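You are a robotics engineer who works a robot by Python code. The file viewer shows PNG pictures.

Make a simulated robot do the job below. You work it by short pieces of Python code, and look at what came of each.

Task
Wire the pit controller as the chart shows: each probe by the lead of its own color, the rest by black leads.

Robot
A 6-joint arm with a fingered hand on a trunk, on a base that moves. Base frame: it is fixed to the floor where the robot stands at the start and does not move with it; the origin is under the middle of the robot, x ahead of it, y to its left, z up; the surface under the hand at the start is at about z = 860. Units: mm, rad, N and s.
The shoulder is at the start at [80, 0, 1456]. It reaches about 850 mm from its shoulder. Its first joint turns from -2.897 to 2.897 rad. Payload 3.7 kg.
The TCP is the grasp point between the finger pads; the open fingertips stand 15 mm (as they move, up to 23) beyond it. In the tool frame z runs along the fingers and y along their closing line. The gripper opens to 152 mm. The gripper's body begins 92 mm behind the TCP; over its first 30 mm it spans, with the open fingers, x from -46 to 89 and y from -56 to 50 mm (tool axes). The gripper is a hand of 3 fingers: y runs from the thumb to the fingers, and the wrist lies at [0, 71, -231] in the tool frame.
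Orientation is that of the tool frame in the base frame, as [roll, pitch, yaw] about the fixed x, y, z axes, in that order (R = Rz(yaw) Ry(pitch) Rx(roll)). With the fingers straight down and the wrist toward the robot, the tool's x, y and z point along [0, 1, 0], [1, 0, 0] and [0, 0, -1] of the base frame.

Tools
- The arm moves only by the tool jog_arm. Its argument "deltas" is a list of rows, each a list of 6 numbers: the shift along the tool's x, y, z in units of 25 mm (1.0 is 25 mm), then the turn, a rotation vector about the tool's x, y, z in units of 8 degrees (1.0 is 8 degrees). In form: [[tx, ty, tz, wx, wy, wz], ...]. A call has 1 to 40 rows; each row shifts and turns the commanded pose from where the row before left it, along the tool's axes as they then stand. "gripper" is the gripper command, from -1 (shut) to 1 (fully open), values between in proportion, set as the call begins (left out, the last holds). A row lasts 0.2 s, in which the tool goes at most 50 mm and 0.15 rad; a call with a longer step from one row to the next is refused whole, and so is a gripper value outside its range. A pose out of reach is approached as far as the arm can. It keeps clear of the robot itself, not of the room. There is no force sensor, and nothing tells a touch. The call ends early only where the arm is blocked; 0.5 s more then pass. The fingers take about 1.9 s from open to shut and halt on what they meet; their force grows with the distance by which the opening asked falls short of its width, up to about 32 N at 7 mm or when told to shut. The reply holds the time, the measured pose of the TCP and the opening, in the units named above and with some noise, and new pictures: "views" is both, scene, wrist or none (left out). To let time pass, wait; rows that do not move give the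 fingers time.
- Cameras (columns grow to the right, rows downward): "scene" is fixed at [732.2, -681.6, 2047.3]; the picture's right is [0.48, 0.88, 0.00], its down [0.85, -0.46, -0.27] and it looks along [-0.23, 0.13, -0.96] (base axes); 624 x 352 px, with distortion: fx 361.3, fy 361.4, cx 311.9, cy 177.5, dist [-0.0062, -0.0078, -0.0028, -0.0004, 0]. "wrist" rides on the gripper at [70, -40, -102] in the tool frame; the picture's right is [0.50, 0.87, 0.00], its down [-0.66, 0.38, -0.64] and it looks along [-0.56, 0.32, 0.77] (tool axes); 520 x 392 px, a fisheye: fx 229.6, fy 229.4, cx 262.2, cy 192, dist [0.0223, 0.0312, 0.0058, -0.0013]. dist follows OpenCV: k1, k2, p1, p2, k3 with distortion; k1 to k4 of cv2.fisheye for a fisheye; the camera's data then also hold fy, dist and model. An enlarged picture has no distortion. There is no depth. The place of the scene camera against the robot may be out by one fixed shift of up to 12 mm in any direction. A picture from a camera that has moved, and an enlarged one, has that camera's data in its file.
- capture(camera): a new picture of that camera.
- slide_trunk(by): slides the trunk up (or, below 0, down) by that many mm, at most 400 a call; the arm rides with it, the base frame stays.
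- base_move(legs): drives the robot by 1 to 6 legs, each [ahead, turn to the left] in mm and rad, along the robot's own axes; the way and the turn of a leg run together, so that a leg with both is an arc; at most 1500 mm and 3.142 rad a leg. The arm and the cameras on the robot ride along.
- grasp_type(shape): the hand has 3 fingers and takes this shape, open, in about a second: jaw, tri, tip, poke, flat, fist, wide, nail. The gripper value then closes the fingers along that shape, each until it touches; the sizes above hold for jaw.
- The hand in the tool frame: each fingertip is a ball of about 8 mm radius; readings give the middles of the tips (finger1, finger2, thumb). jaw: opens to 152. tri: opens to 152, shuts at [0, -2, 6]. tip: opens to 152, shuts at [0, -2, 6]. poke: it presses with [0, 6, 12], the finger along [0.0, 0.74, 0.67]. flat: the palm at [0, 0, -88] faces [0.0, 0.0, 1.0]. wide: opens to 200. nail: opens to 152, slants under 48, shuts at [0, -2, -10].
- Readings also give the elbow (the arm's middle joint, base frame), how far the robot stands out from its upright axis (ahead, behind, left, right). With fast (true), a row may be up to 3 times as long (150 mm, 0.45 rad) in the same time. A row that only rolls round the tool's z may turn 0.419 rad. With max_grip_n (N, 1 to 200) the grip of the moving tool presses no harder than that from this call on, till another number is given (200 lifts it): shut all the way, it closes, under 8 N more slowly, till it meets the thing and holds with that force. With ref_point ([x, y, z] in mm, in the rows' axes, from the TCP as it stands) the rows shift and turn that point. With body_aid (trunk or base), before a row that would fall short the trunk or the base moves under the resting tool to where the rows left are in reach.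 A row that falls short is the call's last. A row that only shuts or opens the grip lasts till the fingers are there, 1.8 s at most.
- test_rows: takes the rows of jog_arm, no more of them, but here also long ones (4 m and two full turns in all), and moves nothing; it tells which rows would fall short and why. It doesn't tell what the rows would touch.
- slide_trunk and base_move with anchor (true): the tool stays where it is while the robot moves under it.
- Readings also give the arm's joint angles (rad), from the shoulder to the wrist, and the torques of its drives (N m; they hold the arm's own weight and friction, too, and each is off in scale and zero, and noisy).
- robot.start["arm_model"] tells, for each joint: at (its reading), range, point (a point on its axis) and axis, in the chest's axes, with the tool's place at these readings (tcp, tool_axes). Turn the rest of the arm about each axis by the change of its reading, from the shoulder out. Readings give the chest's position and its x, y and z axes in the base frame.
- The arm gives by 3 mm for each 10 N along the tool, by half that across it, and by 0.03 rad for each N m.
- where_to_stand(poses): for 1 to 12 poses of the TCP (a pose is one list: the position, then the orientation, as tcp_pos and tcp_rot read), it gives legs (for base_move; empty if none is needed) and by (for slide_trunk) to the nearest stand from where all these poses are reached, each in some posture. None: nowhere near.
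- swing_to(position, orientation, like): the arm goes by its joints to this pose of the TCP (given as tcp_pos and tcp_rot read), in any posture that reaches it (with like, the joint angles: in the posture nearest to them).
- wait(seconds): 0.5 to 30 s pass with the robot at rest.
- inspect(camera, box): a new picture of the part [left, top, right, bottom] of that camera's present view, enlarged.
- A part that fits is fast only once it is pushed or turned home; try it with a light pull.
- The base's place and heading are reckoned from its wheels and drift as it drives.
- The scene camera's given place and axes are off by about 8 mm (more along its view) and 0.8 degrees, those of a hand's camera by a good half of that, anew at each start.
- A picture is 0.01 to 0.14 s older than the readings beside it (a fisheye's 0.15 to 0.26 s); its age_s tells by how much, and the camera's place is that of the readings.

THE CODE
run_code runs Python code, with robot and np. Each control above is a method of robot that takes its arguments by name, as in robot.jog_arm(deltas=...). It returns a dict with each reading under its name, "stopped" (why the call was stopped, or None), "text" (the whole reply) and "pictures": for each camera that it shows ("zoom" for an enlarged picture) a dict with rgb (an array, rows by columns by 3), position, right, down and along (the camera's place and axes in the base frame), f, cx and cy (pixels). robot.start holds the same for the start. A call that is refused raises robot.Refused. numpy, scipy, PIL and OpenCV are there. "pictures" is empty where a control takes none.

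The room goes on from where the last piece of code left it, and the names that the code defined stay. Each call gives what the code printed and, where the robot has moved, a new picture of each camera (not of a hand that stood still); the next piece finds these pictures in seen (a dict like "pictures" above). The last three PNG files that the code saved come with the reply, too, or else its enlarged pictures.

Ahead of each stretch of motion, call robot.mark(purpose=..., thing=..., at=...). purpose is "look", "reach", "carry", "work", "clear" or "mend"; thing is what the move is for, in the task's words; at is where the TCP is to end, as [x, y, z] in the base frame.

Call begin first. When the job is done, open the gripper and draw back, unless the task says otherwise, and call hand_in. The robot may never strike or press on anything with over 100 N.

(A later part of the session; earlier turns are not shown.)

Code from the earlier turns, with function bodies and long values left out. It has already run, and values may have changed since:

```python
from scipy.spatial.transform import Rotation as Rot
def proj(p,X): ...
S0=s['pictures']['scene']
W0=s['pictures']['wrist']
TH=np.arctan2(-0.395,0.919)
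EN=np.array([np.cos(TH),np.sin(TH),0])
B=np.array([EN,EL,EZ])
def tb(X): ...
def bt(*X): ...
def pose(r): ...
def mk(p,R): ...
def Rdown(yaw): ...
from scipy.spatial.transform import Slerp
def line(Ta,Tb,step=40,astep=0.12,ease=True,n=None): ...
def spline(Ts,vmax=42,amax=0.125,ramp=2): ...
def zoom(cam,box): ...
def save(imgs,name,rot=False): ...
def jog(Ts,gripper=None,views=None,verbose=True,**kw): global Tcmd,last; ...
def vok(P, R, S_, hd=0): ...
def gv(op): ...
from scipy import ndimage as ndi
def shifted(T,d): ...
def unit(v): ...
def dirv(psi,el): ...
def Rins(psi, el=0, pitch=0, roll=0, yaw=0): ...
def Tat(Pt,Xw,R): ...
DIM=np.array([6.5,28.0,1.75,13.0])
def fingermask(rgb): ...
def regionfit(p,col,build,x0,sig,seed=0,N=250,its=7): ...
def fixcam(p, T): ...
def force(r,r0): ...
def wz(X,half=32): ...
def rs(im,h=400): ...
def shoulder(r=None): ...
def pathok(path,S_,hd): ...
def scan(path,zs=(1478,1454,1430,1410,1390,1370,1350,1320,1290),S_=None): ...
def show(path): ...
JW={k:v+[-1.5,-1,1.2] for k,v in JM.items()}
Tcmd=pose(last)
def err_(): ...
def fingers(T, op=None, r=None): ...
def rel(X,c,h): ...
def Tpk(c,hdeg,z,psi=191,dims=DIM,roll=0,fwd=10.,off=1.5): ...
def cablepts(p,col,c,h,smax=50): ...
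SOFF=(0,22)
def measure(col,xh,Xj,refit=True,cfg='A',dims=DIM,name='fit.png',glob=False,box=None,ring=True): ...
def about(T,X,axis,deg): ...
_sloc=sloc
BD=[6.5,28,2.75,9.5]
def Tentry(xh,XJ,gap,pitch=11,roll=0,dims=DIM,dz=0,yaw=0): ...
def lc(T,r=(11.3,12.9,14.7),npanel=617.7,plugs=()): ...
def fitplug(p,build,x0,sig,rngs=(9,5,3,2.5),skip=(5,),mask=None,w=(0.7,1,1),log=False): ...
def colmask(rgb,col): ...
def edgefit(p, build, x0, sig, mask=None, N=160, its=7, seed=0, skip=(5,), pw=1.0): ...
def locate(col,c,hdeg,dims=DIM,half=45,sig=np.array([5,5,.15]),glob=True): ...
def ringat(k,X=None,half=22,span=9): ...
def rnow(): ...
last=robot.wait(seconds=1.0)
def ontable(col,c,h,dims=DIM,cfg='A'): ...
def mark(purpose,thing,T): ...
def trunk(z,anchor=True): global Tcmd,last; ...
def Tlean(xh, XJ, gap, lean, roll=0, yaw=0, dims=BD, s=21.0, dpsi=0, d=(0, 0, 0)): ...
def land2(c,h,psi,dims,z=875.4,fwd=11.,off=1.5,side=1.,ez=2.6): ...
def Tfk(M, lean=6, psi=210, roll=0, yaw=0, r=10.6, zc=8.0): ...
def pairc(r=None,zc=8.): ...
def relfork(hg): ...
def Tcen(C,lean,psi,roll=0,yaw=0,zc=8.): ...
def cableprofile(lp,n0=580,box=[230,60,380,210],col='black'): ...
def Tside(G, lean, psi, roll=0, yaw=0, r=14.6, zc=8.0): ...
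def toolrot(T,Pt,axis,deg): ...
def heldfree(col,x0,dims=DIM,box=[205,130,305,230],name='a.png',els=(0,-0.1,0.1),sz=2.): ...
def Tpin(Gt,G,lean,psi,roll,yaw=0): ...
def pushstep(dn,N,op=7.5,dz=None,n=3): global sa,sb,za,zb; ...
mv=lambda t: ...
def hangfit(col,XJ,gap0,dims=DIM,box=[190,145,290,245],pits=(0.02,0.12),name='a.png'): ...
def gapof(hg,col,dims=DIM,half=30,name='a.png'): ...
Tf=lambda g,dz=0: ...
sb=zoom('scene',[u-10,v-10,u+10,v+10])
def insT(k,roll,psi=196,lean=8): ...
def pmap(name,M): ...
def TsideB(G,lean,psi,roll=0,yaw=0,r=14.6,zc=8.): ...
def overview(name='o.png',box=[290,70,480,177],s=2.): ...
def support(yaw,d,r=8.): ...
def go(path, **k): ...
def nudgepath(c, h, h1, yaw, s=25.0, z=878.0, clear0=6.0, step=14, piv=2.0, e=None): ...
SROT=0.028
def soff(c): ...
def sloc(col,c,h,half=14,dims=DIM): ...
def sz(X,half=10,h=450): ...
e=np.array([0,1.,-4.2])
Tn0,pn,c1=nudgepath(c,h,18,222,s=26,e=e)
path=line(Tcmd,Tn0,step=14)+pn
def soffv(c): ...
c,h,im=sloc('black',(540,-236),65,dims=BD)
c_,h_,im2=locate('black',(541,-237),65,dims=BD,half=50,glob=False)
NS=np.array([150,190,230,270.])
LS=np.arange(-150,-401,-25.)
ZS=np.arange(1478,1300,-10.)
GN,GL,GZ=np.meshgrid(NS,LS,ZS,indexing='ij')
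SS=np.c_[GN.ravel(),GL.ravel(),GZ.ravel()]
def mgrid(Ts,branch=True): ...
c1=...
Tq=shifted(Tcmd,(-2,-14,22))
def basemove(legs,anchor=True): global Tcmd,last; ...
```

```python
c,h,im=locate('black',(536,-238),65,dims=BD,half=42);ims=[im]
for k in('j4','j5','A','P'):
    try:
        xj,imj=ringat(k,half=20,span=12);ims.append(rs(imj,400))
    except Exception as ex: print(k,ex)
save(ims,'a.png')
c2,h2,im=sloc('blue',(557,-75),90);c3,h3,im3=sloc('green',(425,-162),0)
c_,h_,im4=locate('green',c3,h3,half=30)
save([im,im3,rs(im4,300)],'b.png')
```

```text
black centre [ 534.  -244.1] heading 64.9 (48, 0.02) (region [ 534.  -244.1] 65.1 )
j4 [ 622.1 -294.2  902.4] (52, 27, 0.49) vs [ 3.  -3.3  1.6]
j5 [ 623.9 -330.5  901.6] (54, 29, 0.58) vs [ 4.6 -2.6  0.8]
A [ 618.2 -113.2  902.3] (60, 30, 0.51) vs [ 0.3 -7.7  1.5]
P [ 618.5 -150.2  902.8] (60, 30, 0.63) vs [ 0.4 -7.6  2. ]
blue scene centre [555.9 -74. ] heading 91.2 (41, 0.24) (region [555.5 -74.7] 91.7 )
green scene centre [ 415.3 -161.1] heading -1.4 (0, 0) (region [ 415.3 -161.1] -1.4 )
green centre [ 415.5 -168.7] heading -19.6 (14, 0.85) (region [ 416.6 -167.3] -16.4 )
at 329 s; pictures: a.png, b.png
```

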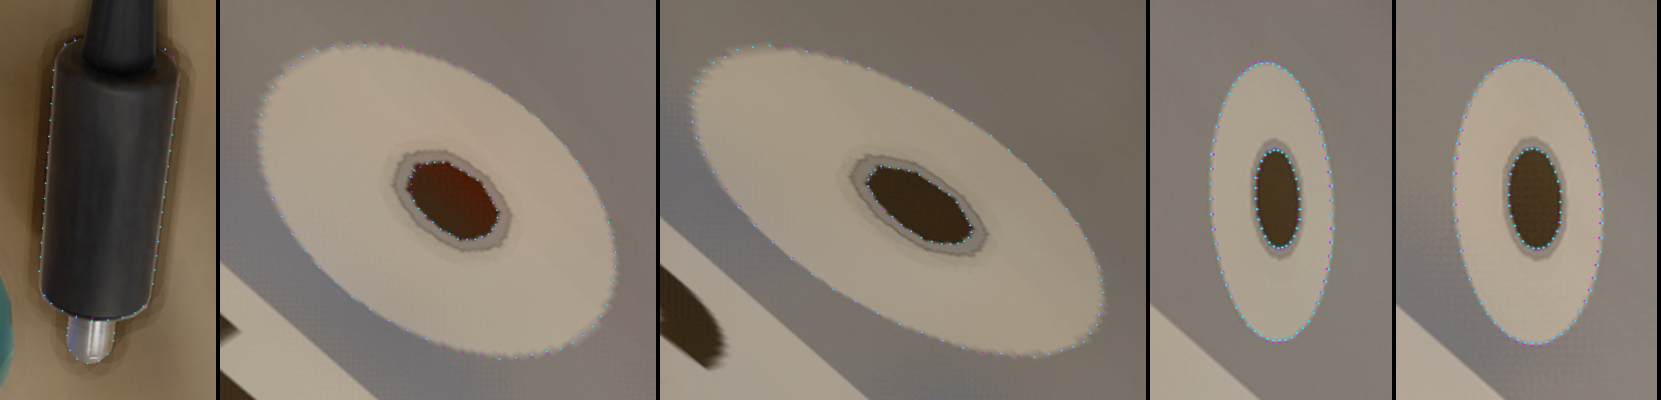

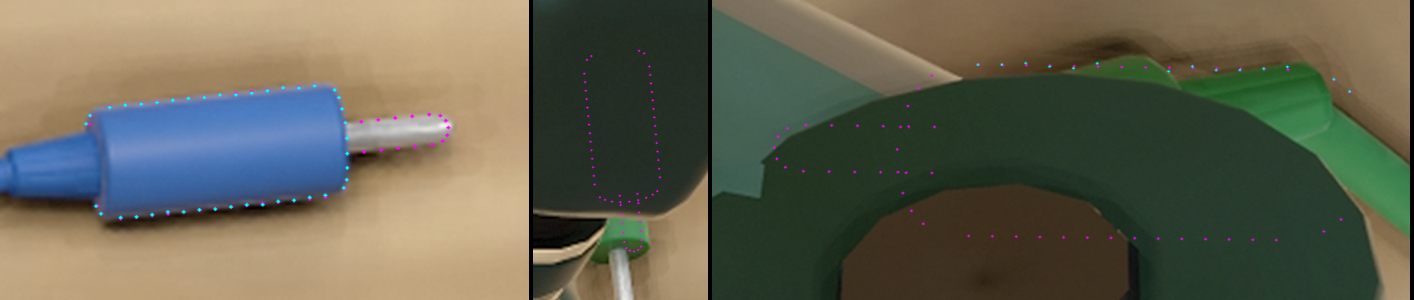

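```python
FR=np.array([2.6,-0.02,6.5])   # jack offsets of this stand: n, dn/dl, l
def JK(k): return JW[k]+[FR[0]+FR[1]*JW[k][1],FR[2],-1.4]
def pyaw(): return np.degrees(0.0066-FR[1])
SOFF=np.array([-1.,15.]);SROT=0.028
def plug3(col,c,h,dims=DIM,half=45,glob=True,z0=867.1):
    # plug on the table with free height: tells the height of the hand over it
    p=wz([c[0],c[1],z0],half);T=pose(last);pc=fixcam(p,T);fm=ndi.binary_dilation(fingermask(p['rgb'])&~colmask(p['rgb'],col),iterations=3)
    bd=lambda x:(bt(x[0],x[1],x[3])+bt(dirv(x[2],0))*14,bt(dirv(x[2],0)),dims);x=np.array([c[0],c[1],np.radians(h),z0])
    if glob: x=regionfit(pc,col,bd,x,np.array([4,4,.12,.3]),N=200,its=7)
    x=edgefit(pc,bd,x,np.array([1.,1.,.04,1.]),fm,skip=(),N=120,its=6)
    x,im,st=fitplug(pc,bd,x,np.array([5,5,.1,3]),rngs=(3,2.5),skip=(),mask=fm)
    F,a,_=bd(x);Ft=T[:3,:3].T@(F-T[:3,3]);at=T[:3,:3].T@a;ps=np.arctan2(at[1],at[0]);a2=dirv(ps,0)
    print('%s (%.1f,%.1f,%.1f) h %.1f | in tool: front %.1f right %.1f z %.1f psi %.1f'%(col,x[0],x[1],x[3],np.degrees(x[2]),Ft@a2,Ft@[-a2[1],a2[0],0],Ft[2],np.degrees(ps)%360),st)
    return dict(c=x[:2],z=x[3],h=np.degrees(x[2]),im=rs(im),Ft=Ft,psi=np.degrees(ps)%360)
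def Tland(c,h,z,psi=191,front=24.5,right=3.,zt=10.2,lean=0):
    # the plug (centre c, axis height z) ends at front/right/zt in the tool
    a2=dirv(np.radians(psi),0);Ft=a2*front+np.array([-a2[1],a2[0],0])*right+[0,0,zt]
    return Tat(Ft,np.r_[np.array(c)+14*dirv(np.radians(h),0)[:2],z],Rins(psi,0,lean,0,h))
def corr(T):
    # command that should bring the measured pose to T, from the present error
    Tm=pose(last);return mk(T[:3,3]-(Tm[:3,3]-Tcmd[:3,3]),Tcmd[:3,:3]@Tm[:3,:3].T@T[:3,:3])
Th=corr(Tland(c,h,867.1+15,191));path=spline([Tcmd,Th],vmax=12,amax=0.13,ramp=1);assert show(path+[shifted(Th,(0,0,-16))])
jog(path)
pl=plug3('black',c,h,BD);z=zoom('wrist',[170,70,390,290])
pts=cablepts(fixcam(z,pose(last)),'black',pl['c'],pl['h'],36);P_,R_=fingers(Tland(pl['c'],pl['h'],867.1),r=27)
print('cable',[(int(a),b) for a,b in pts],'tips',[rel(P_[i],pl['c'],pl['h']).tolist() for i in(0,24,48)],lc(Tland(pl['c'],pl['h'],867.1),r=(27,)*3,npanel=622));save([pl['im'],rs(z['rgb'])],'a.png')
```

```text
rows 7 margin 0.29 at 5 chart 86 probes 191 wall 327 jump 0.15 q end [-0.57, -0.16, -0.0, 1.85, -0.3, -1.03, -2.69]
stopped None | tcp(t) [ 527.2 -252.9  893.5] err(t) [ 0.6 -2.3 -4.2] roterr deg [1.  0.3 0.2] open 37.7 t 330.2
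black (535.6,-240.3,864.6) h 65.5 | in tool: front 28.8 right 2.3 z 28.9 psi 190.6 (48, 0.28)
cable [(-12, -0.3), (-18, -0.2), (-24, 0.1), (-30, 0.1), (-36, -0.1)] tips [[-22.0, 11.8], [23.9, 20.7], [8.7, -23.5]] [22.8  3.1]
at 330 s; pictures: scene, wrist, a.png
```

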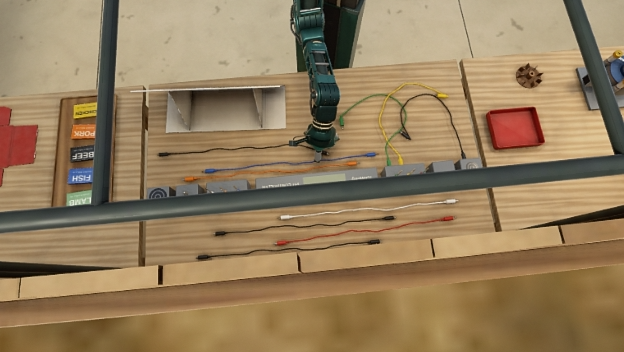

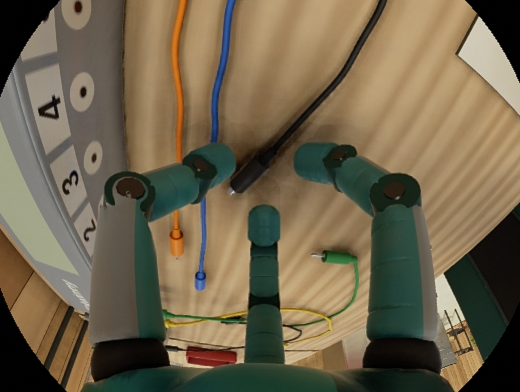

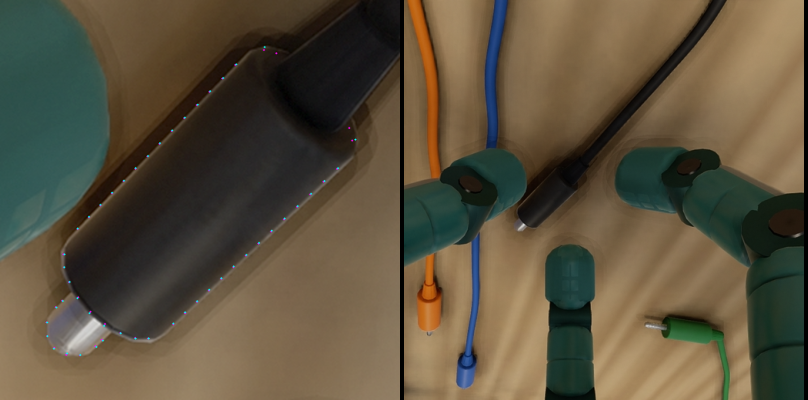

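```python
def onray(pl,z):
    # move the fitted centre along the camera's ray to height z
    o=tb(fixcam(W0,pose(last))['position']);X=np.r_[pl['c'],pl['z']];return (o+(X-o)*(z-o[2])/(X[2]-o[2]))[:2]
def land3(pl,z,psi=191,front=24.5,right=3.,zt=10.8,ez=1.0):
    Tl=shifted(corr(Tland(onray(pl,z),pl['h'],z,psi,front,right,zt)),(0,0,-ez*0))
    path=line(Tcmd,shifted(Tl,(0,0,5)),step=12,astep=0.1)+[shifted(Tl,(0,0,1.2)),Tl];assert show(path)
    jog(path)
land3(pl,865.6)
pl=plug3('black',onray(pl,865.6),pl['h'],BD,glob=False,z0=865.6);save([pl['im']],'a.png');print(last['fingertips'])
```

```text
rows 4 margin 0.30 at 0 chart 88 probes 199 wall 326 jump 0.03 q end [-0.58, -0.16, -0.0, 1.84, -0.31, -1.04, -2.69]
stopped None | tcp(t) [ 528.7 -248.7  876.9] err(t) [ 0.7 -1.7 -3.7] roterr deg [ 1.1  0.5 -0.1] open 37.7 t 331.3
black (536.3,-241.8,867.3) h 64.9 | in tool: front 23.6 right 4.0 z 9.5 psi 191.2 (45, 0.17)
[[24.3, 14.4, 6.4], [-23.4, 14.2, 6.7], [0.2, -25.9, 5.7]]
at 331 s; pictures: scene, wrist, a.png
```

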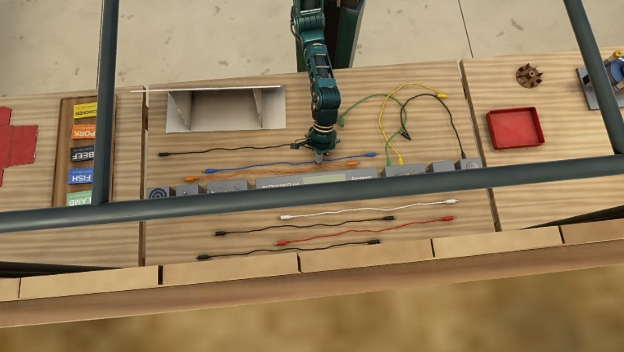

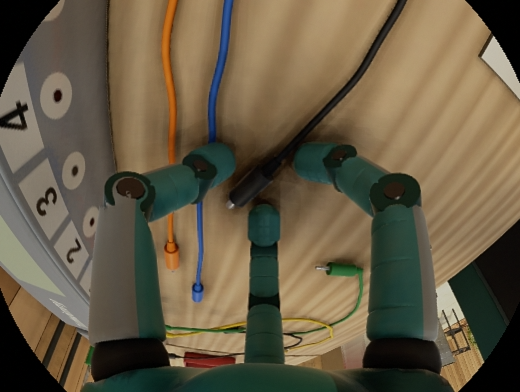

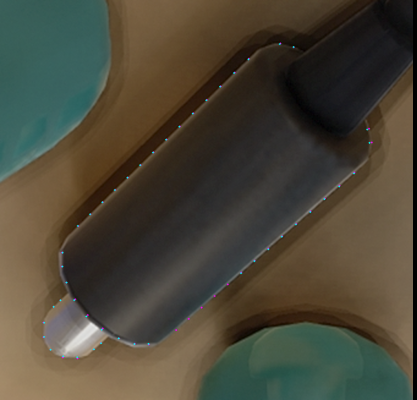

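```python
def pinch3(d=(0,0,0.8),N=6,N2=11,op=7.5):
    global last
    Tq=shifted(Tcmd,d)
    jog([Tq,Tq.copy(),Tq.copy()],gripper=gv(op),max_grip_n=N,verbose=False);print('light',last['opening'],last['fingertips'],rnow(),last['tcp_pos'][2])
pinch3()
x,im=ontable('black',pl['c']+dirv(np.radians(pl['h']),0)[:2]*1.5,pl['h']+2,BD);save([im,rs(zoom('wrist',[200,130,300,230])['rgb']),sz([535,-245,870],10,400)],'a.png')
```

```text
light 15.2 [[8.2, 5.3, 4.4], [-10.0, 6.3, 3.6], [-0.1, -14.7, 4.2]] [ 9.8 11.8 14.7] 878.1
on table: front(tool) [-22.8  -8.3  11.1] psi 187.1 (22, 0.18) [[8.2, 5.3, 4.4], [-10.0, 6.3, 3.6], [-0.1, -14.7, 4.2]]
at 333 s; pictures: scene, wrist, a.png
```

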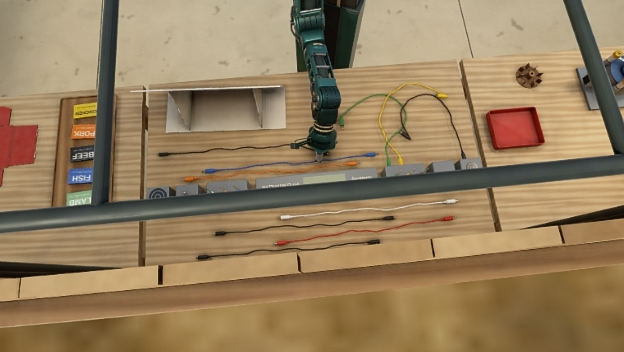

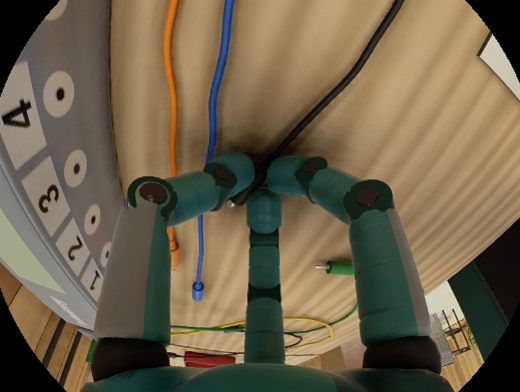

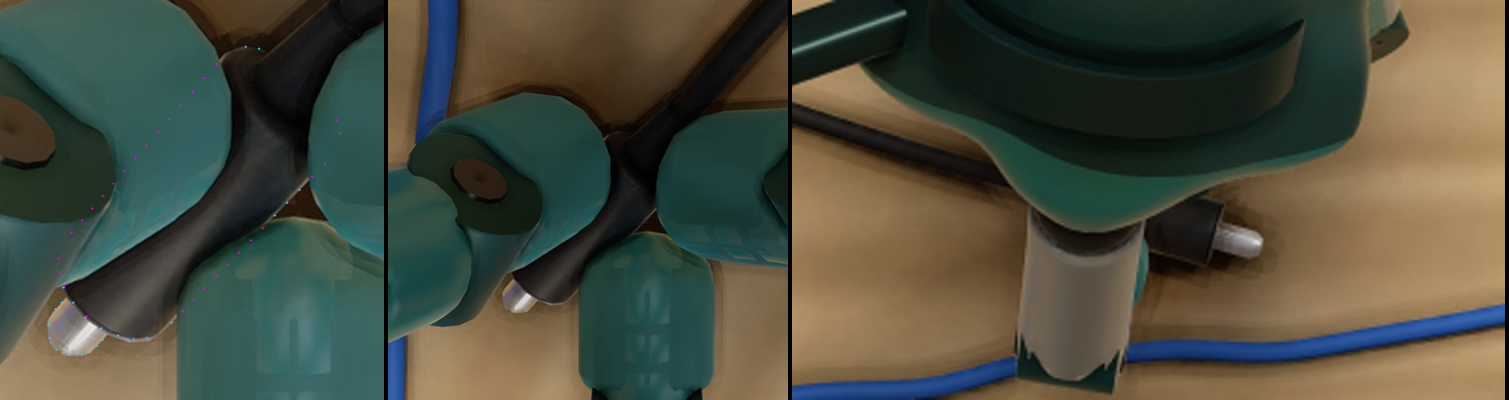

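```python
def gstate(tag=''):
    f=np.array(last['fingertips']);print(tag,'open',last['opening'],'tips',f.tolist(),'d23 %.1f'%np.linalg.norm(f[1]-f[2]),'z %.1f err %.1f'%(last['tcp_pos'][2],err_()[2]))
gstate('before')
Tq=shifted(Tcmd,(0,0,-2.5))
jog([Tcmd.copy(),shifted(Tcmd,(0,0,-1.2)),Tq],gripper=gv(7.5),max_grip_n=1.5,verbose=False);gstate('slack, down')
za=zoom('wrist',[200,130,300,230])
jog([Tq.copy(),Tq.copy()],gripper=gv(7.5),max_grip_n=8,verbose=False);gstate('firm')
x,im=ontable('black',x[:2],np.degrees(x[2]),BD);save([za['rgb'],zoom('wrist',[200,130,300,230])['rgb'],rs(im,520)],'a.png')
```

```text
before open 15.2 tips [[8.2, 5.3, 4.4], [-10.0, 6.3, 3.6], [-0.1, -14.7, 4.2]] d23 23.2 z 878.1 err -3.3
slack, down open 15.3 tips [[11.7, 5.6, 5.4], [-10.3, 5.8, 4.0], [-0.4, -15.5, 5.9]] d23 23.6 z 876.7 err -2.2
firm open 15.7 tips [[9.6, 5.6, 4.0], [-10.5, 5.5, 4.1], [0.1, -14.8, 4.7]] d23 22.9 z 876.5 err -2.4
on table: front(tool) [-22.9  -8.   10.2] psi 187.9 (21, 0.21) [[9.6, 5.6, 4.0], [-10.5, 5.5, 4.1], [0.1, -14.8, 4.7]]
at 334 s; pictures: scene, wrist, a.png
```

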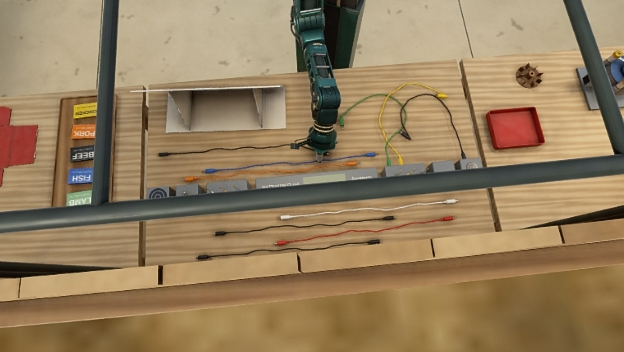

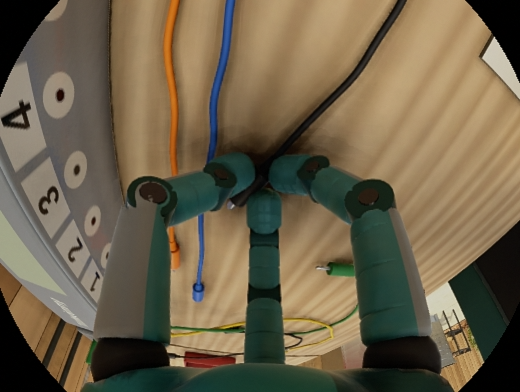

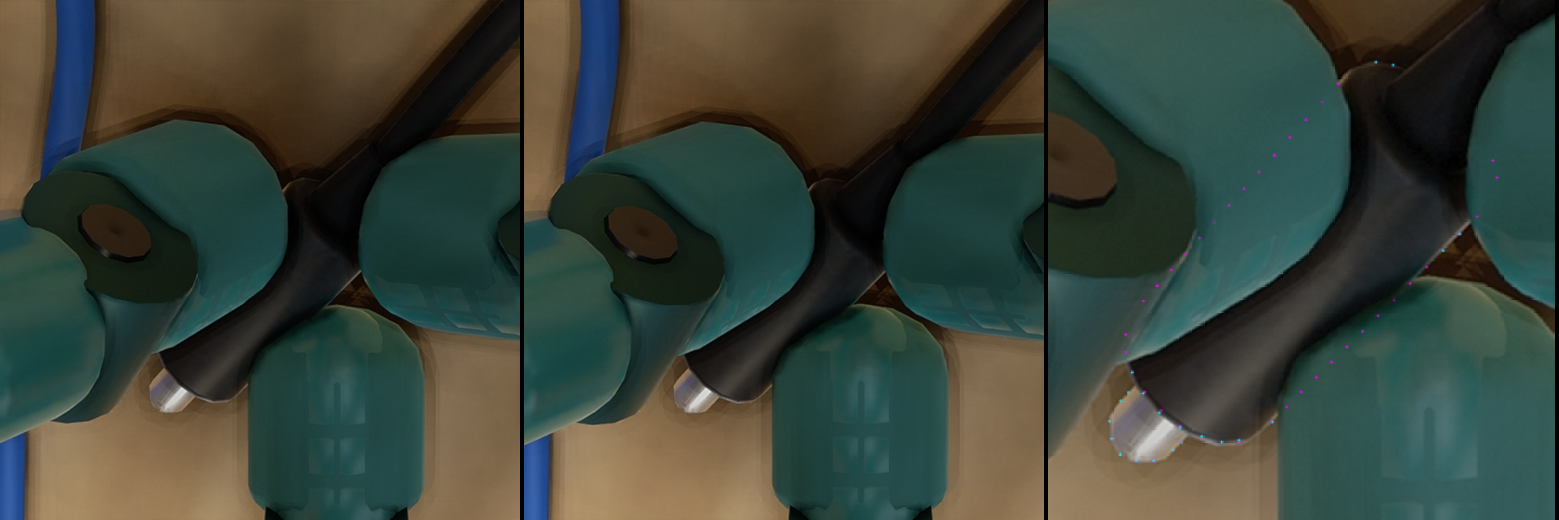

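```python
Tq=shifted(Tcmd,(0,0,-3))
jog([Tcmd.copy(),shifted(Tcmd,(0,0,-1.5)),Tq],gripper=gv(7.5),max_grip_n=1.,verbose=False);gstate('slack, down')
za=zoom('wrist',[200,130,300,230])
jog([Tq.copy(),Tq.copy()],gripper=gv(7.5),max_grip_n=8,verbose=False);gstate('firm')
zb=zoom('wrist',[200,130,300,230])
mark('carry','POWER lead plug',Tside(JK('Pbox')+[-18,0,0],6,190,20))
jog([shifted(Tq,(0,0,d)) for d in(3,7,13,22,30)],verbose=False);gstate('lifted')
zc=zoom('wrist',[200,130,300,230]);save([za['rgb'],zb['rgb'],zc['rgb']],'b.png')
xh=heldfree('black',np.r_[-22.9,-8,9.5,np.radians(188),0],BD,els=(0,0.08),sz=1.5)
```

```text
slack, down open 15.7 tips [[9.6, 5.6, 4.0], [-10.5, 5.5, 4.1], [-0.4, -16.2, 5.9]] d23 24.0 z 876.8 err 0.9
firm open 16.5 tips [[9.4, 5.4, 4.5], [-10.5, 5.5, 4.1], [-0.4, -16.2, 5.9]] d23 24.0 z 876.1 err 0.2
lifted open 14.4 tips [[9.4, 5.4, 4.5], [-8.9, 5.0, 3.8], [-0.4, -16.2, 5.9]] d23 22.9 z 901.6 err -4.3
 try [-2.8 -6.6  9.6] [189.4   2.5] (17, 0.24)
 try [-2.7 -6.6  9.6] [189.5   2.5] (19, 0.21)
grip point [-2.7 -6.6  9.6] front [-22.4  -9.9  10.5] psi 189.5 el 2.5 (19, 0.21)
at 338 s; pictures: scene, wrist, b.png, a.png
```

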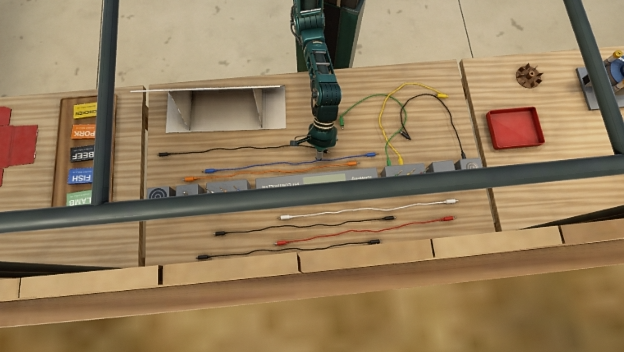

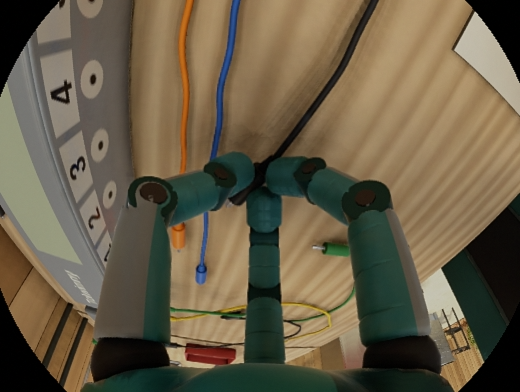

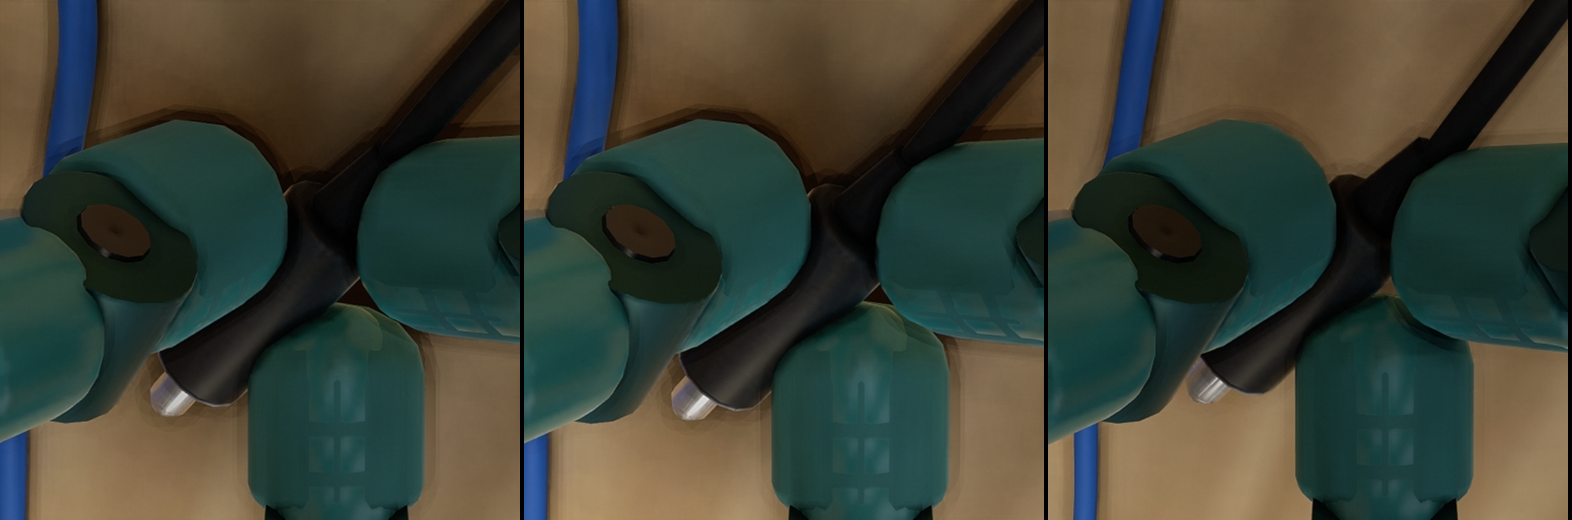

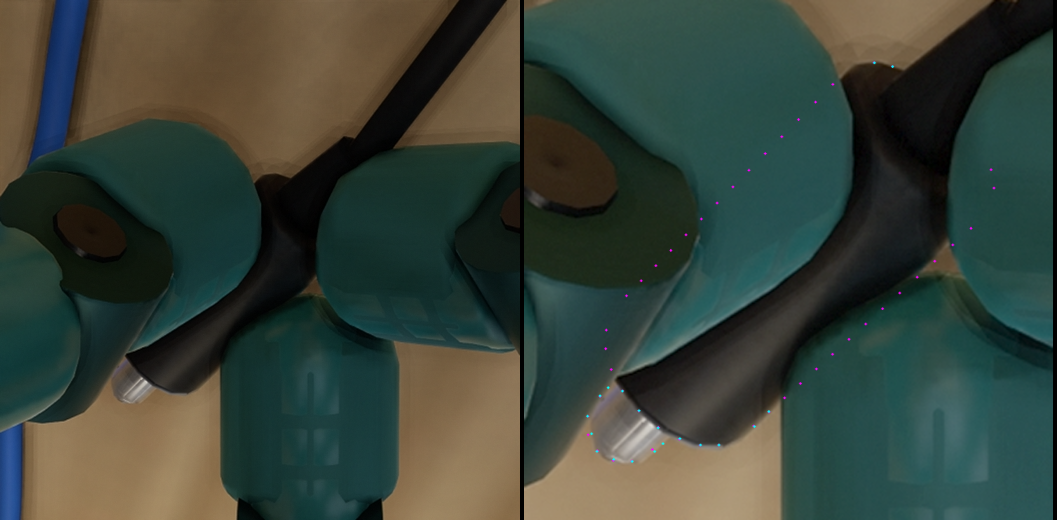

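```python
def yawrange(n_,l_,S_,zs=(1478,1440,1400,1360),mm=0.12):
    ys=np.arange(80,341,5.);ok_=np.zeros(len(ys),bool)
    for zz in zs:
        o=np.ones(len(ys),bool)
        for z_ in(874,892):
            R=np.array([B@Rdown(TH+np.radians(y)) for y in ys]);m_,cc,cp,cw,q=vok(np.tile([n_,l_,z_],(len(ys),1)),R,[S_[0],S_[1],zz],0);o&=(m_>mm)&(cc>10)&(cp>0)&(cw>5)&(q[:,6]<1.5)
        ok_|=o
    if not ok_.any(): return '-'
    i=np.flatnonzero(np.diff(np.r_[0,ok_,0]));return ','.join('%d-%d'%(ys[a],ys[b-1]) for a,b in zip(i[::2],i[1::2]))
for S_ in((215,-263),(125,-150),(125,-83)):
    print(S_)
    for n_ in(350,425,480,540): print(n_,' '.join('%s:%-12s'%(l_,yawrange(n_,l_,S_)) for l_ in(195,50,-80,-170,-250,-330,-410)))
```

```text
(215, -263)
350 195:80-95,235-330 50:80-80,235-325 -80:230-315      -170:215-295      -250:190-220,250-270,340-340 -330:-            -410:-           
425 195:80-80,230-325 50:215-315      -80:215-300      -170:200-285      -250:180-265      -330:-            -410:-           
480 195:235-320      50:80-85,195-305 -80:205-290      -170:190-280      -250:175-260      -330:160-245      -410:-           
540 195:255-315      50:190-300      -80:190-285      -170:185-275      -250:170-260      -330:155-245      -410:140-205     
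(125, -150)
350 195:80-95,200-315 50:215-300      -80:195-275      -170:170-255      -250:150-220,330-340 -330:-            -410:-           
425 195:80-80,200-305 50:195-290      -80:185-270      -170:165-255      -250:150-240      -330:135-145      -410:-           
480 195:205-300      50:175-285      -80:175-270      -170:160-255      -250:145-240,340-340 -330:125-230      -410:120-140     
540 195:220-300      50:180-285      -80:150-265      -170:135-255      -250:135-245,340-340 -330:120-235      -410:125-220     
(125, -83)
350 195:215-310      50:205-290      -80:175-260      -170:155-240,335-340 -250:135-220,320-330 -330:-            -410:-           
425 195:190-300      50:190-280      -80:170-260      -170:155-240,340-340 -250:135-230      -330:115-145      -410:-           
480 195:185-295      50:180-280      -80:165-260      -170:150-245      -250:130-230,330-340 -330:120-225      -410:110-140     
540 195:200-290      50:175-275      -80:140-260      -170:130-245      -250:130-235,330-340 -330:120-225      -410:135-220
at 338 s; pictures: none, as the robot has not moved
```

```python
def Thold(xh,X,h,pitch=0,roll=0):
    # plug's front centre at X, plug heading h and pitch
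    return Tat(xh[:3],X,Rins(np.degrees(xh[3]),np.degrees(xh[4]),pitch,roll,h))
X=JK('Pbox');print(X,pyaw())
Ta=Tentry(xh,X,16,3,20,BD,yaw=pyaw())
S_,hd=shoulder()
for lo in(300,285,270):
    Tov=Thold(xh,[445,lo,915],55,0,0);Tov=about(Tov,[445,lo,915],EN,30)
    way=[Tcmd,Thold(xh,[495,-120,912],65),Thold(xh,[455,20,915],60),about(Thold(xh,[442,150,915],58),[442,150,915],EN,16),Tov]
    p1=spline(way,vmax=36,amax=0.1,ramp=3);p2=spline([Tov,Thold(xh,[510,205,915],25,0,25),shifted(Ta,(-18,4,4)),Ta],vmax=30,amax=0.11,ramp=2)
    print(lo,len(p1),len(p2));scan(p1+p2,zs=(1459,1430))
```

```text
[613.3 134.3 899.8] 1.5240677350479896
300 19 12
1459 margin 0.32 at 0 chart 95 probes 70 wall 301 jump 0.14
1430 margin 0.23 at 28 chart 94 probes 70 wall 301 jump 0.14
285 18 12
1459 margin 0.32 at 0 chart 95 probes 70 wall 301 jump 0.14
1430 margin 0.23 at 27 chart 94 probes 70 wall 301 jump 0.14
270 18 12
1459 margin 0.32 at 0 chart 95 probes 70 wall 301 jump 0.14
1430 margin 0.23 at 27 chart 94 probes 70 wall 301 jump 0.14
at 338 s; pictures: none, as the robot has not moved
```

```python
lo=295
Tov=Thold(xh,[443,lo,915],55,0,0);Tov=about(Tov,[443,lo,915],EN,30)
way=[Tcmd,Thold(xh,[495,-120,912],65),Thold(xh,[455,20,915],60),about(Thold(xh,[442,150,915],58),[442,150,915],EN,16),Tov]
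p1=spline(way,vmax=36,amax=0.1,ramp=3);assert show(p1)
mark('carry','POWER lead plug',Tov)
jog(p1);gstate();overview(box=[270,70,480,188])
xh1=heldfree('black',xh,BD,els=(0,0.08),sz=1.)
```

```text
rows 19 margin 0.32 at 0 chart 95 probes 159 wall 330 jump 0.14 q end [-1.7, 0.55, 0.0, 0.92, -0.61, -1.15, -1.07]
stopped None | tcp(t) [425.9 274.9 917.5] err(t) [ 1.8 -1.2  2.5] roterr deg [0.8 0.5 0. ] open 13.2 t 341.9
 open 13.2 tips [[8.5, 5.3, 4.3], [-8.9, 5.0, 3.8], [-0.4, -15.0, 6.6]] d23 21.9 z 917.5 err 2.5
 try [-2.7 -6.8  9.6] [189.4   2.7] (15, 0.17)
 try [-2.7 -6.8  9.6] [189.5   2.7] (15, 0.18)
grip point [-2.7 -6.8  9.6] front [-22.5 -10.1  10.6] psi 189.4 el 2.7 (15, 0.17)
at 342 s; pictures: scene, wrist, o.png, a.png
```

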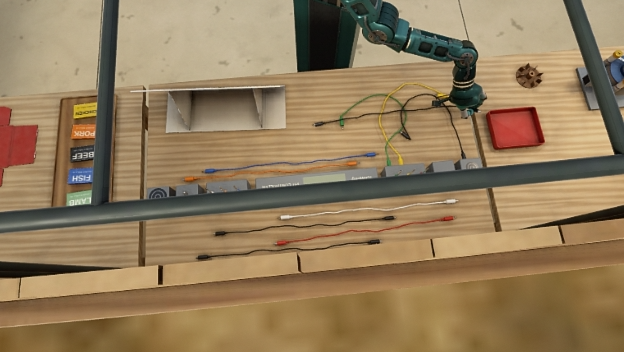

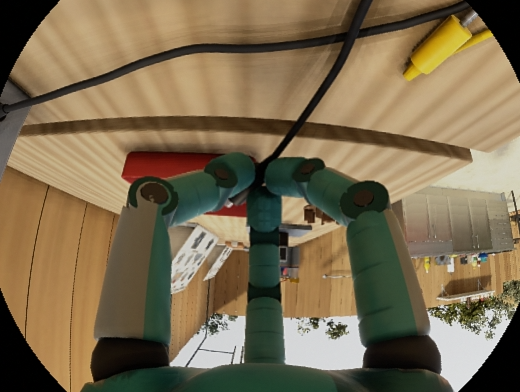

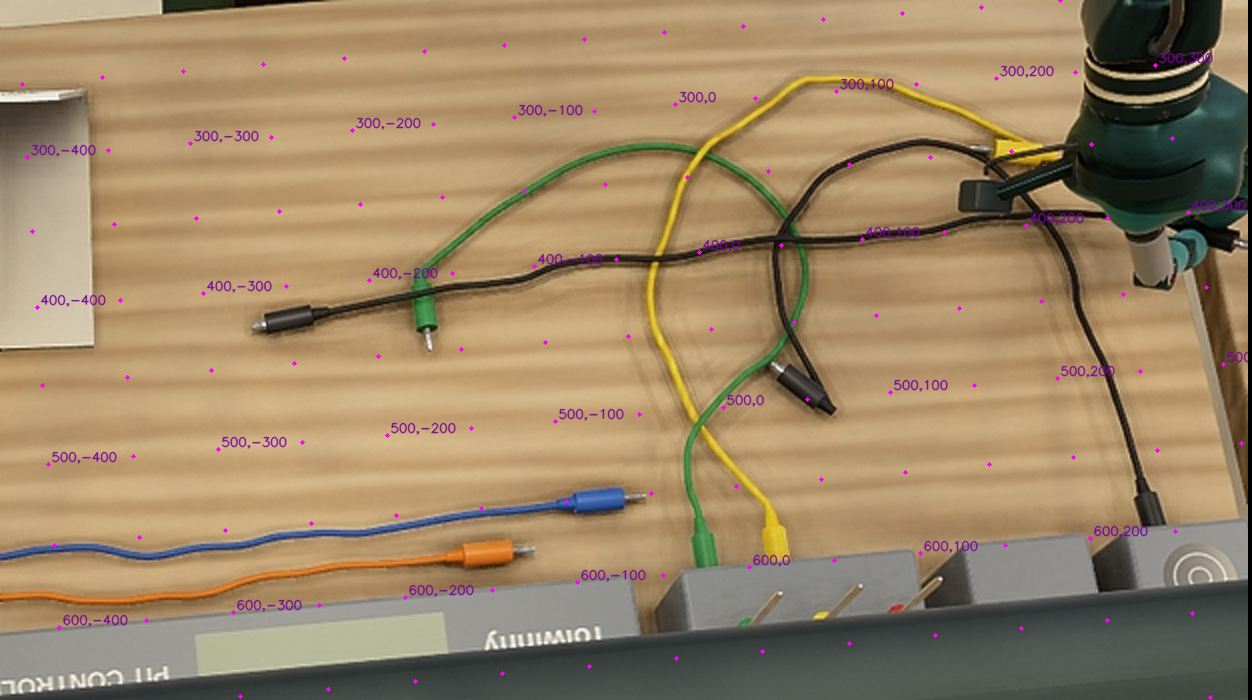

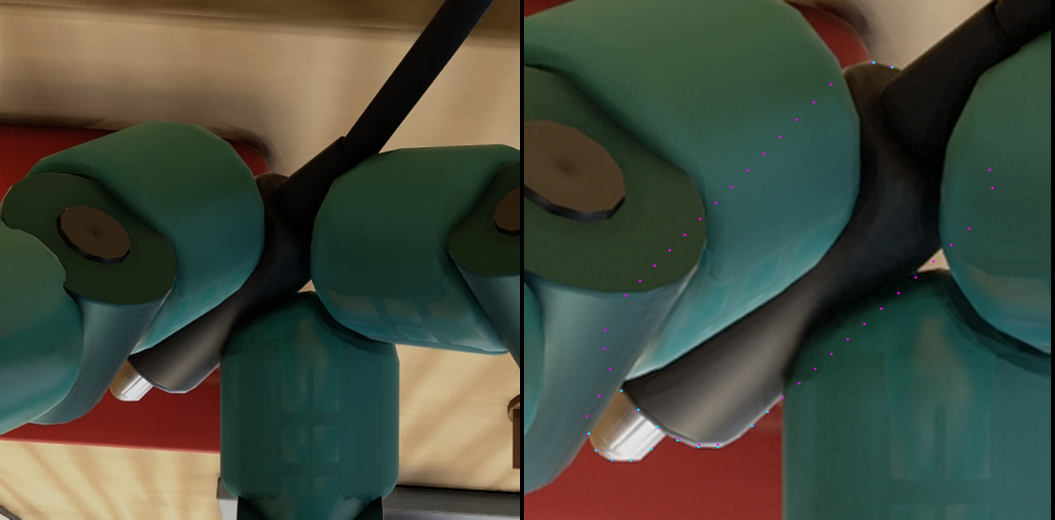

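```python
xh=xh1;X=JK('Pbox')
for pit,rol,yw in((2,20,0),(4,20,2),(4,30,2),(4,40,2),(6,30,3)):
    print(pit,rol,yw,[round(float(lc(Tentry(xh,X,-d_,pit,rol,BD,yaw=yw),r=(9,10,16),npanel=X[0])[0]),1) for d_ in(0,4.5,9.5)],pathok([Tentry(xh,X,-12,pit,rol,BD,yaw=yw)],*shoulder())[:3])
Ta=Tentry(xh,X,15,3.5,28,BD,yaw=pyaw()+1.5)
p2=spline([Tcmd,Thold(xh,[515,205,915],25,0,28),shifted(Ta,(-16,4,3)),Ta],vmax=30,amax=0.11,ramp=2);assert show(p2)
mark('carry','POWER lead plug',Ta)
jog(p2);gstate();ZG=9.6
m=measure('black',xh,X,dims=BD)
```

```text
2 20 0 [-0.2, -4.2, -8.5] (array([0.]), array([268.8]), array([45.1]))
4 20 2 [1.6, -2.6, -6.9] (array([0.2]), array([257.9]), array([48.2]))
4 30 2 [2.1, -2.0, -6.5] (array([0.5]), array([212.4]), array([39.2]))
4 40 2 [2.1, -1.9, -6.4] (array([0.6]), array([181.2]), array([33.6]))
6 30 3 [3.4, -0.8, -5.2] (array([0.5]), array([209.4]), array([43.]))
rows 11 margin 0.42 at 8 chart 209 probes 64 wall 302 jump 0.08 q end [-1.28, 0.54, 0.0, 1.0, -0.3, -1.54, -0.83]
stopped None | tcp(t) [565.2 132.3 909.4] err(t) [ 1.4 -2.5  1. ] roterr deg [ 0.9  0.4 -0. ] open 13.3 t 344.8
 open 13.3 tips [[8.5, 5.3, 4.3], [-7.7, 5.0, 3.0], [-0.4, -15.0, 6.6]] d23 21.6 z 909.4 err 1.0
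front [-22.3 -10.5  11. ] psi 189.6 el 3.8 tip [-31.6 -12.1  11.7] (14, 0.4)
jack [613.6 133.1 901.2] (39, 24, 0.26) tip-jack [-13.9  -1.2  -1.4] plug yaw 1.3 pitch 3.0
at 345 s; pictures: scene, wrist, fit.png
```

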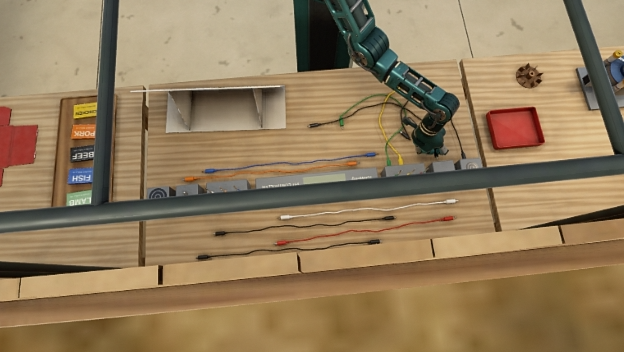

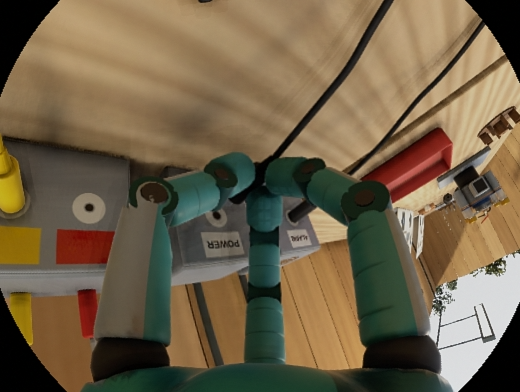

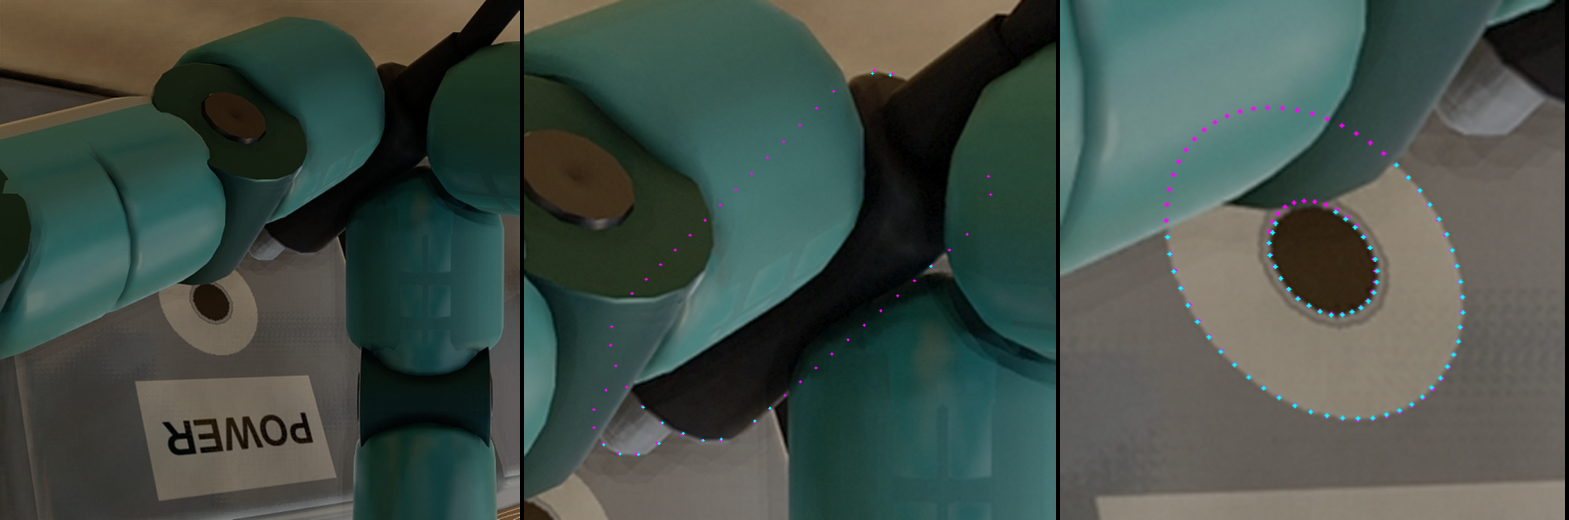

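```python
def jackest(m,k=1.0):
    o=tb(fixcam(m['p'],m['T'])['position']);return m['xj']+unit(m['xj']-o)*k
def enter(xh,XJ,pitch,roll,yaw,dims,depth0,pre=2.):
    Ts=[corr(Tentry(xh,XJ,g,pitch,roll,dims,yaw=yaw)) for g in(5,1,-depth0,-depth0-pre)]
    path=line(Tcmd,Ts[0],step=7,astep=0.06)+Ts[1:];assert show(path);return path
xh=m['x'];XJ=jackest(m,1.0);print(XJ)
path=enter(xh,XJ,8,28,pyaw()+3,BD,1.3,1.5)
mark('work','POWER lead plug into the POWER box',path[-1])
jog(path[:-2],verbose=False);tq0=last['joint torques'];e0=err_()
z0=zoom('wrist',[205,150,285,230])
jog(path[-2:]);print('F',force(last,tq0),'err',err_()-e0);gstate()
z1=zoom('wrist',[205,150,285,230])
def br(z): return np.clip(((z['rgb'] if isinstance(z,dict) else z)/255.)**0.6*290,0,255).astype(np.uint8)
save([br(z0),br(z1),sz(XJ+[-15,0,5],10,520)],'a.png')
```

```text
[614.4 133.7 900.8]
rows 5 margin 0.49 at 0 chart 211 probes 61 wall 294 jump 0.05 q end [-1.3, 0.54, 0.0, 0.97, -0.39, -1.47, -0.76]
stopped None | tcp(t) [581.8 135.5 906. ] err(t) [ 1.4 -1.9  0.3] roterr deg [1.  0.3 0.2] open 14.2 t 347.4
F [ 1.7 -0.5 -0.4] err [ 0.6  0.8 -0.6]
 open 14.2 tips [[8.5, 5.3, 4.3], [-7.7, 5.0, 3.0], [-0.4, -15.0, 6.6]] d23 21.6 z 906.0 err 0.3
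at 347 s; pictures: scene, wrist, a.png
```

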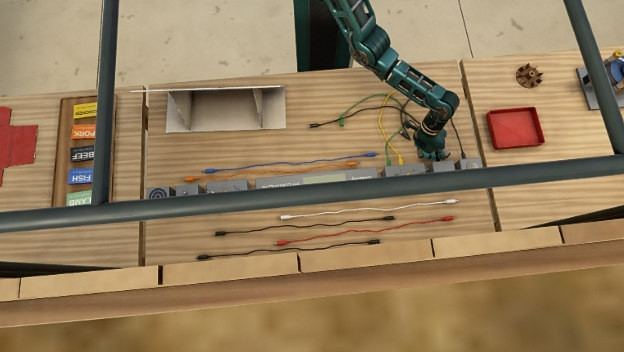

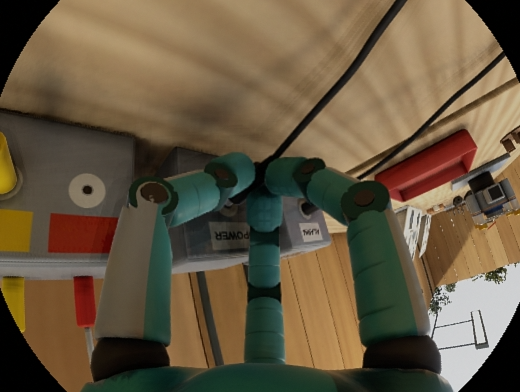

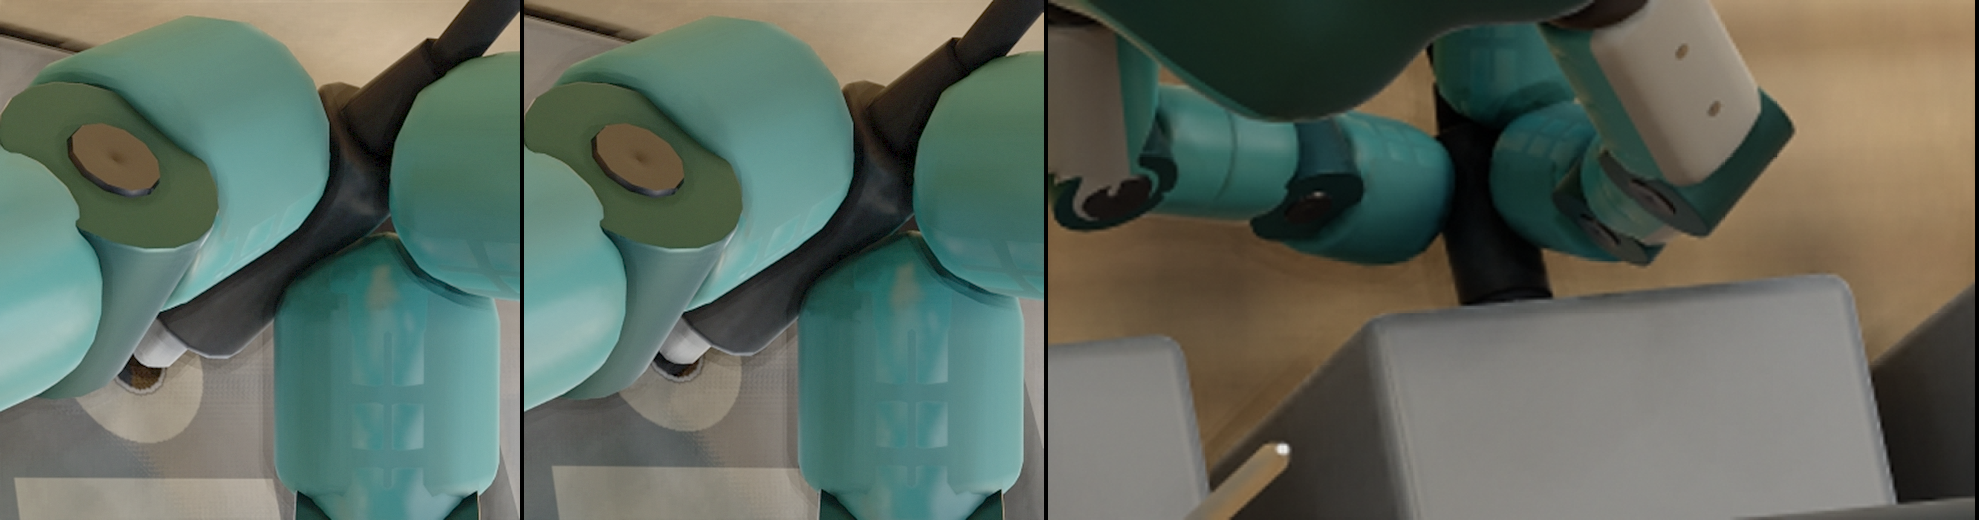

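```python
def swivel(xh,dims,lean,psi,roll,pitch=1.5,dyaw=0.5,fwd=2.,n=5):
    # pin in the mouth: bring the pinch point onto the jack's axis, with the hand leaning back
    T=pose(last);Gt=xh[:3]-dirv(*xh[3:5])*20;Rr=20+dims[3]-dims[2]
    a=tb(T[:3,:3]@dirv(*xh[3:5]));Pc=tb(Tcmd[:3,:3]@Gt+Tcmd[:3,3])+a*Rr
    p0=np.arcsin(a[2]);y0=np.arctan2(a[1],a[0]);p1=np.radians(pitch);y1=np.radians(pyaw()+dyaw)
    R1=Tcmd[:3,:3]@T[:3,:3].T@Rins(psi,0,lean,roll,pyaw());sl=Slerp([0,1],Rot.from_matrix([Tcmd[:3,:3],R1]));path=[]
    for t in np.arange(1,n+1)/n:
        path.append(Tat(Gt,Pc+[fwd*min(1,2.5*t),0,0]-dirv(y0*(1-t)+y1*t,p0*(1-t)+p1*t)*Rr,sl(t).as_matrix()))
    print('plug was pitch %.1f yaw %.1f'%(np.degrees(p0),np.degrees(y0)));assert show(path);return path
def look2(XJ,name='a.png'):
    global zb,sb
    za,sa=zb,sb;zb=zoom('wrist',[205,150,285,230]);sb=sz(XJ+[-15,0,5],10,400)
    print('F',force(last,tq0),'err',err_()-e0,'link %.1f'%lc(pose(last),r=(9,10,16),npanel=XJ[0])[0]);gstate()
    save([rs(br(za),400),rs(br(zb),400),sa,sb],name)
zb=z1;sb=sz(XJ+[-15,0,5],10,400)
jog(swivel(xh,BD,13,195,28,fwd=3));look2(XJ)
```

```text
plug was pitch 9.2 yaw 0.4
rows 5 margin 0.53 at 4 chart 214 probes 60 wall 292 jump 0.01 q end [-1.31, 0.54, 0.0, 0.98, -0.43, -1.47, -0.77]
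stopped None | tcp(t) [582.3 134.2 911.4] err(t) [-0.3 -2.6  2.4] roterr deg [ 0.8  0.8 -0.1] open 14.2 t 348.9
F [ 2.4 -0.2  0.8] err [-1.   0.1  1.5] link 5.5
 open 14.2 tips [[8.4, 5.2, 4.3], [-7.0, 3.7, 3.0], [-0.4, -15.0, 6.6]] d23 20.2 z 911.4 err 2.4
at 349 s; pictures: scene, wrist
```

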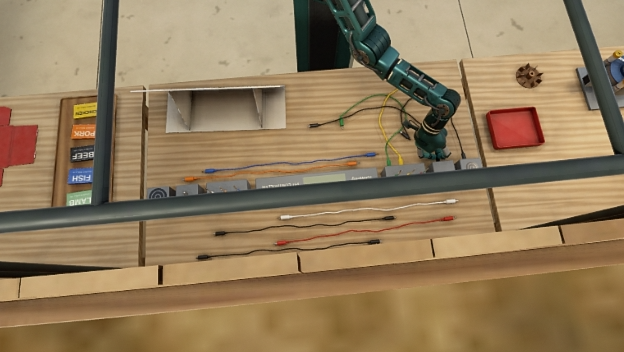

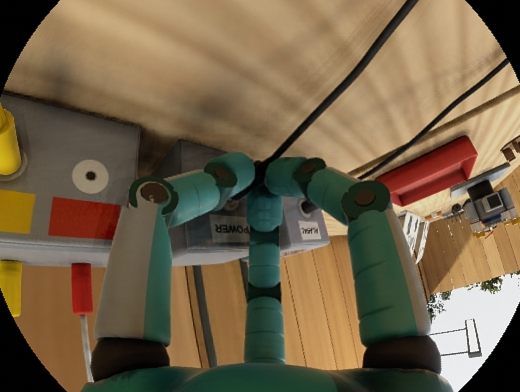

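```python
import os
print(os.path.getmtime('a.png'))
zb=zoom('wrist',[205,150,285,230]);save([br(z1),br(zb),sz(XJ+[-15,0,5],10,520)],'b.png')
x=heldfree('black',np.r_[-21.7,-12,13,np.radians(192),np.radians(10)],BD,els=(0,-0.06),sz=1.,name='c.png');T=pose(last);a=tb(T[:3,:3]@dirv(*x[3:5]));print('pitch %.1f yaw %.1f'%(np.degrees(np.arcsin(a[2])),np.degrees(np.arctan2(a[1],a[0]))))
```

```text
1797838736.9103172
 try [-1.6 -7.1 10. ] [191.5  10.8] (13, 0.32)
 try [-2.5 -6.6 11.5] [192.3   8.7] (13, 0.14)
grip point [-2.5 -6.6 11.5] front [-21.8 -10.9  14.5] psi 192.3 el 8.7 (13, 0.14)
pitch 5.3 yaw 1.4
at 349 s; pictures: b.png, c.png
```

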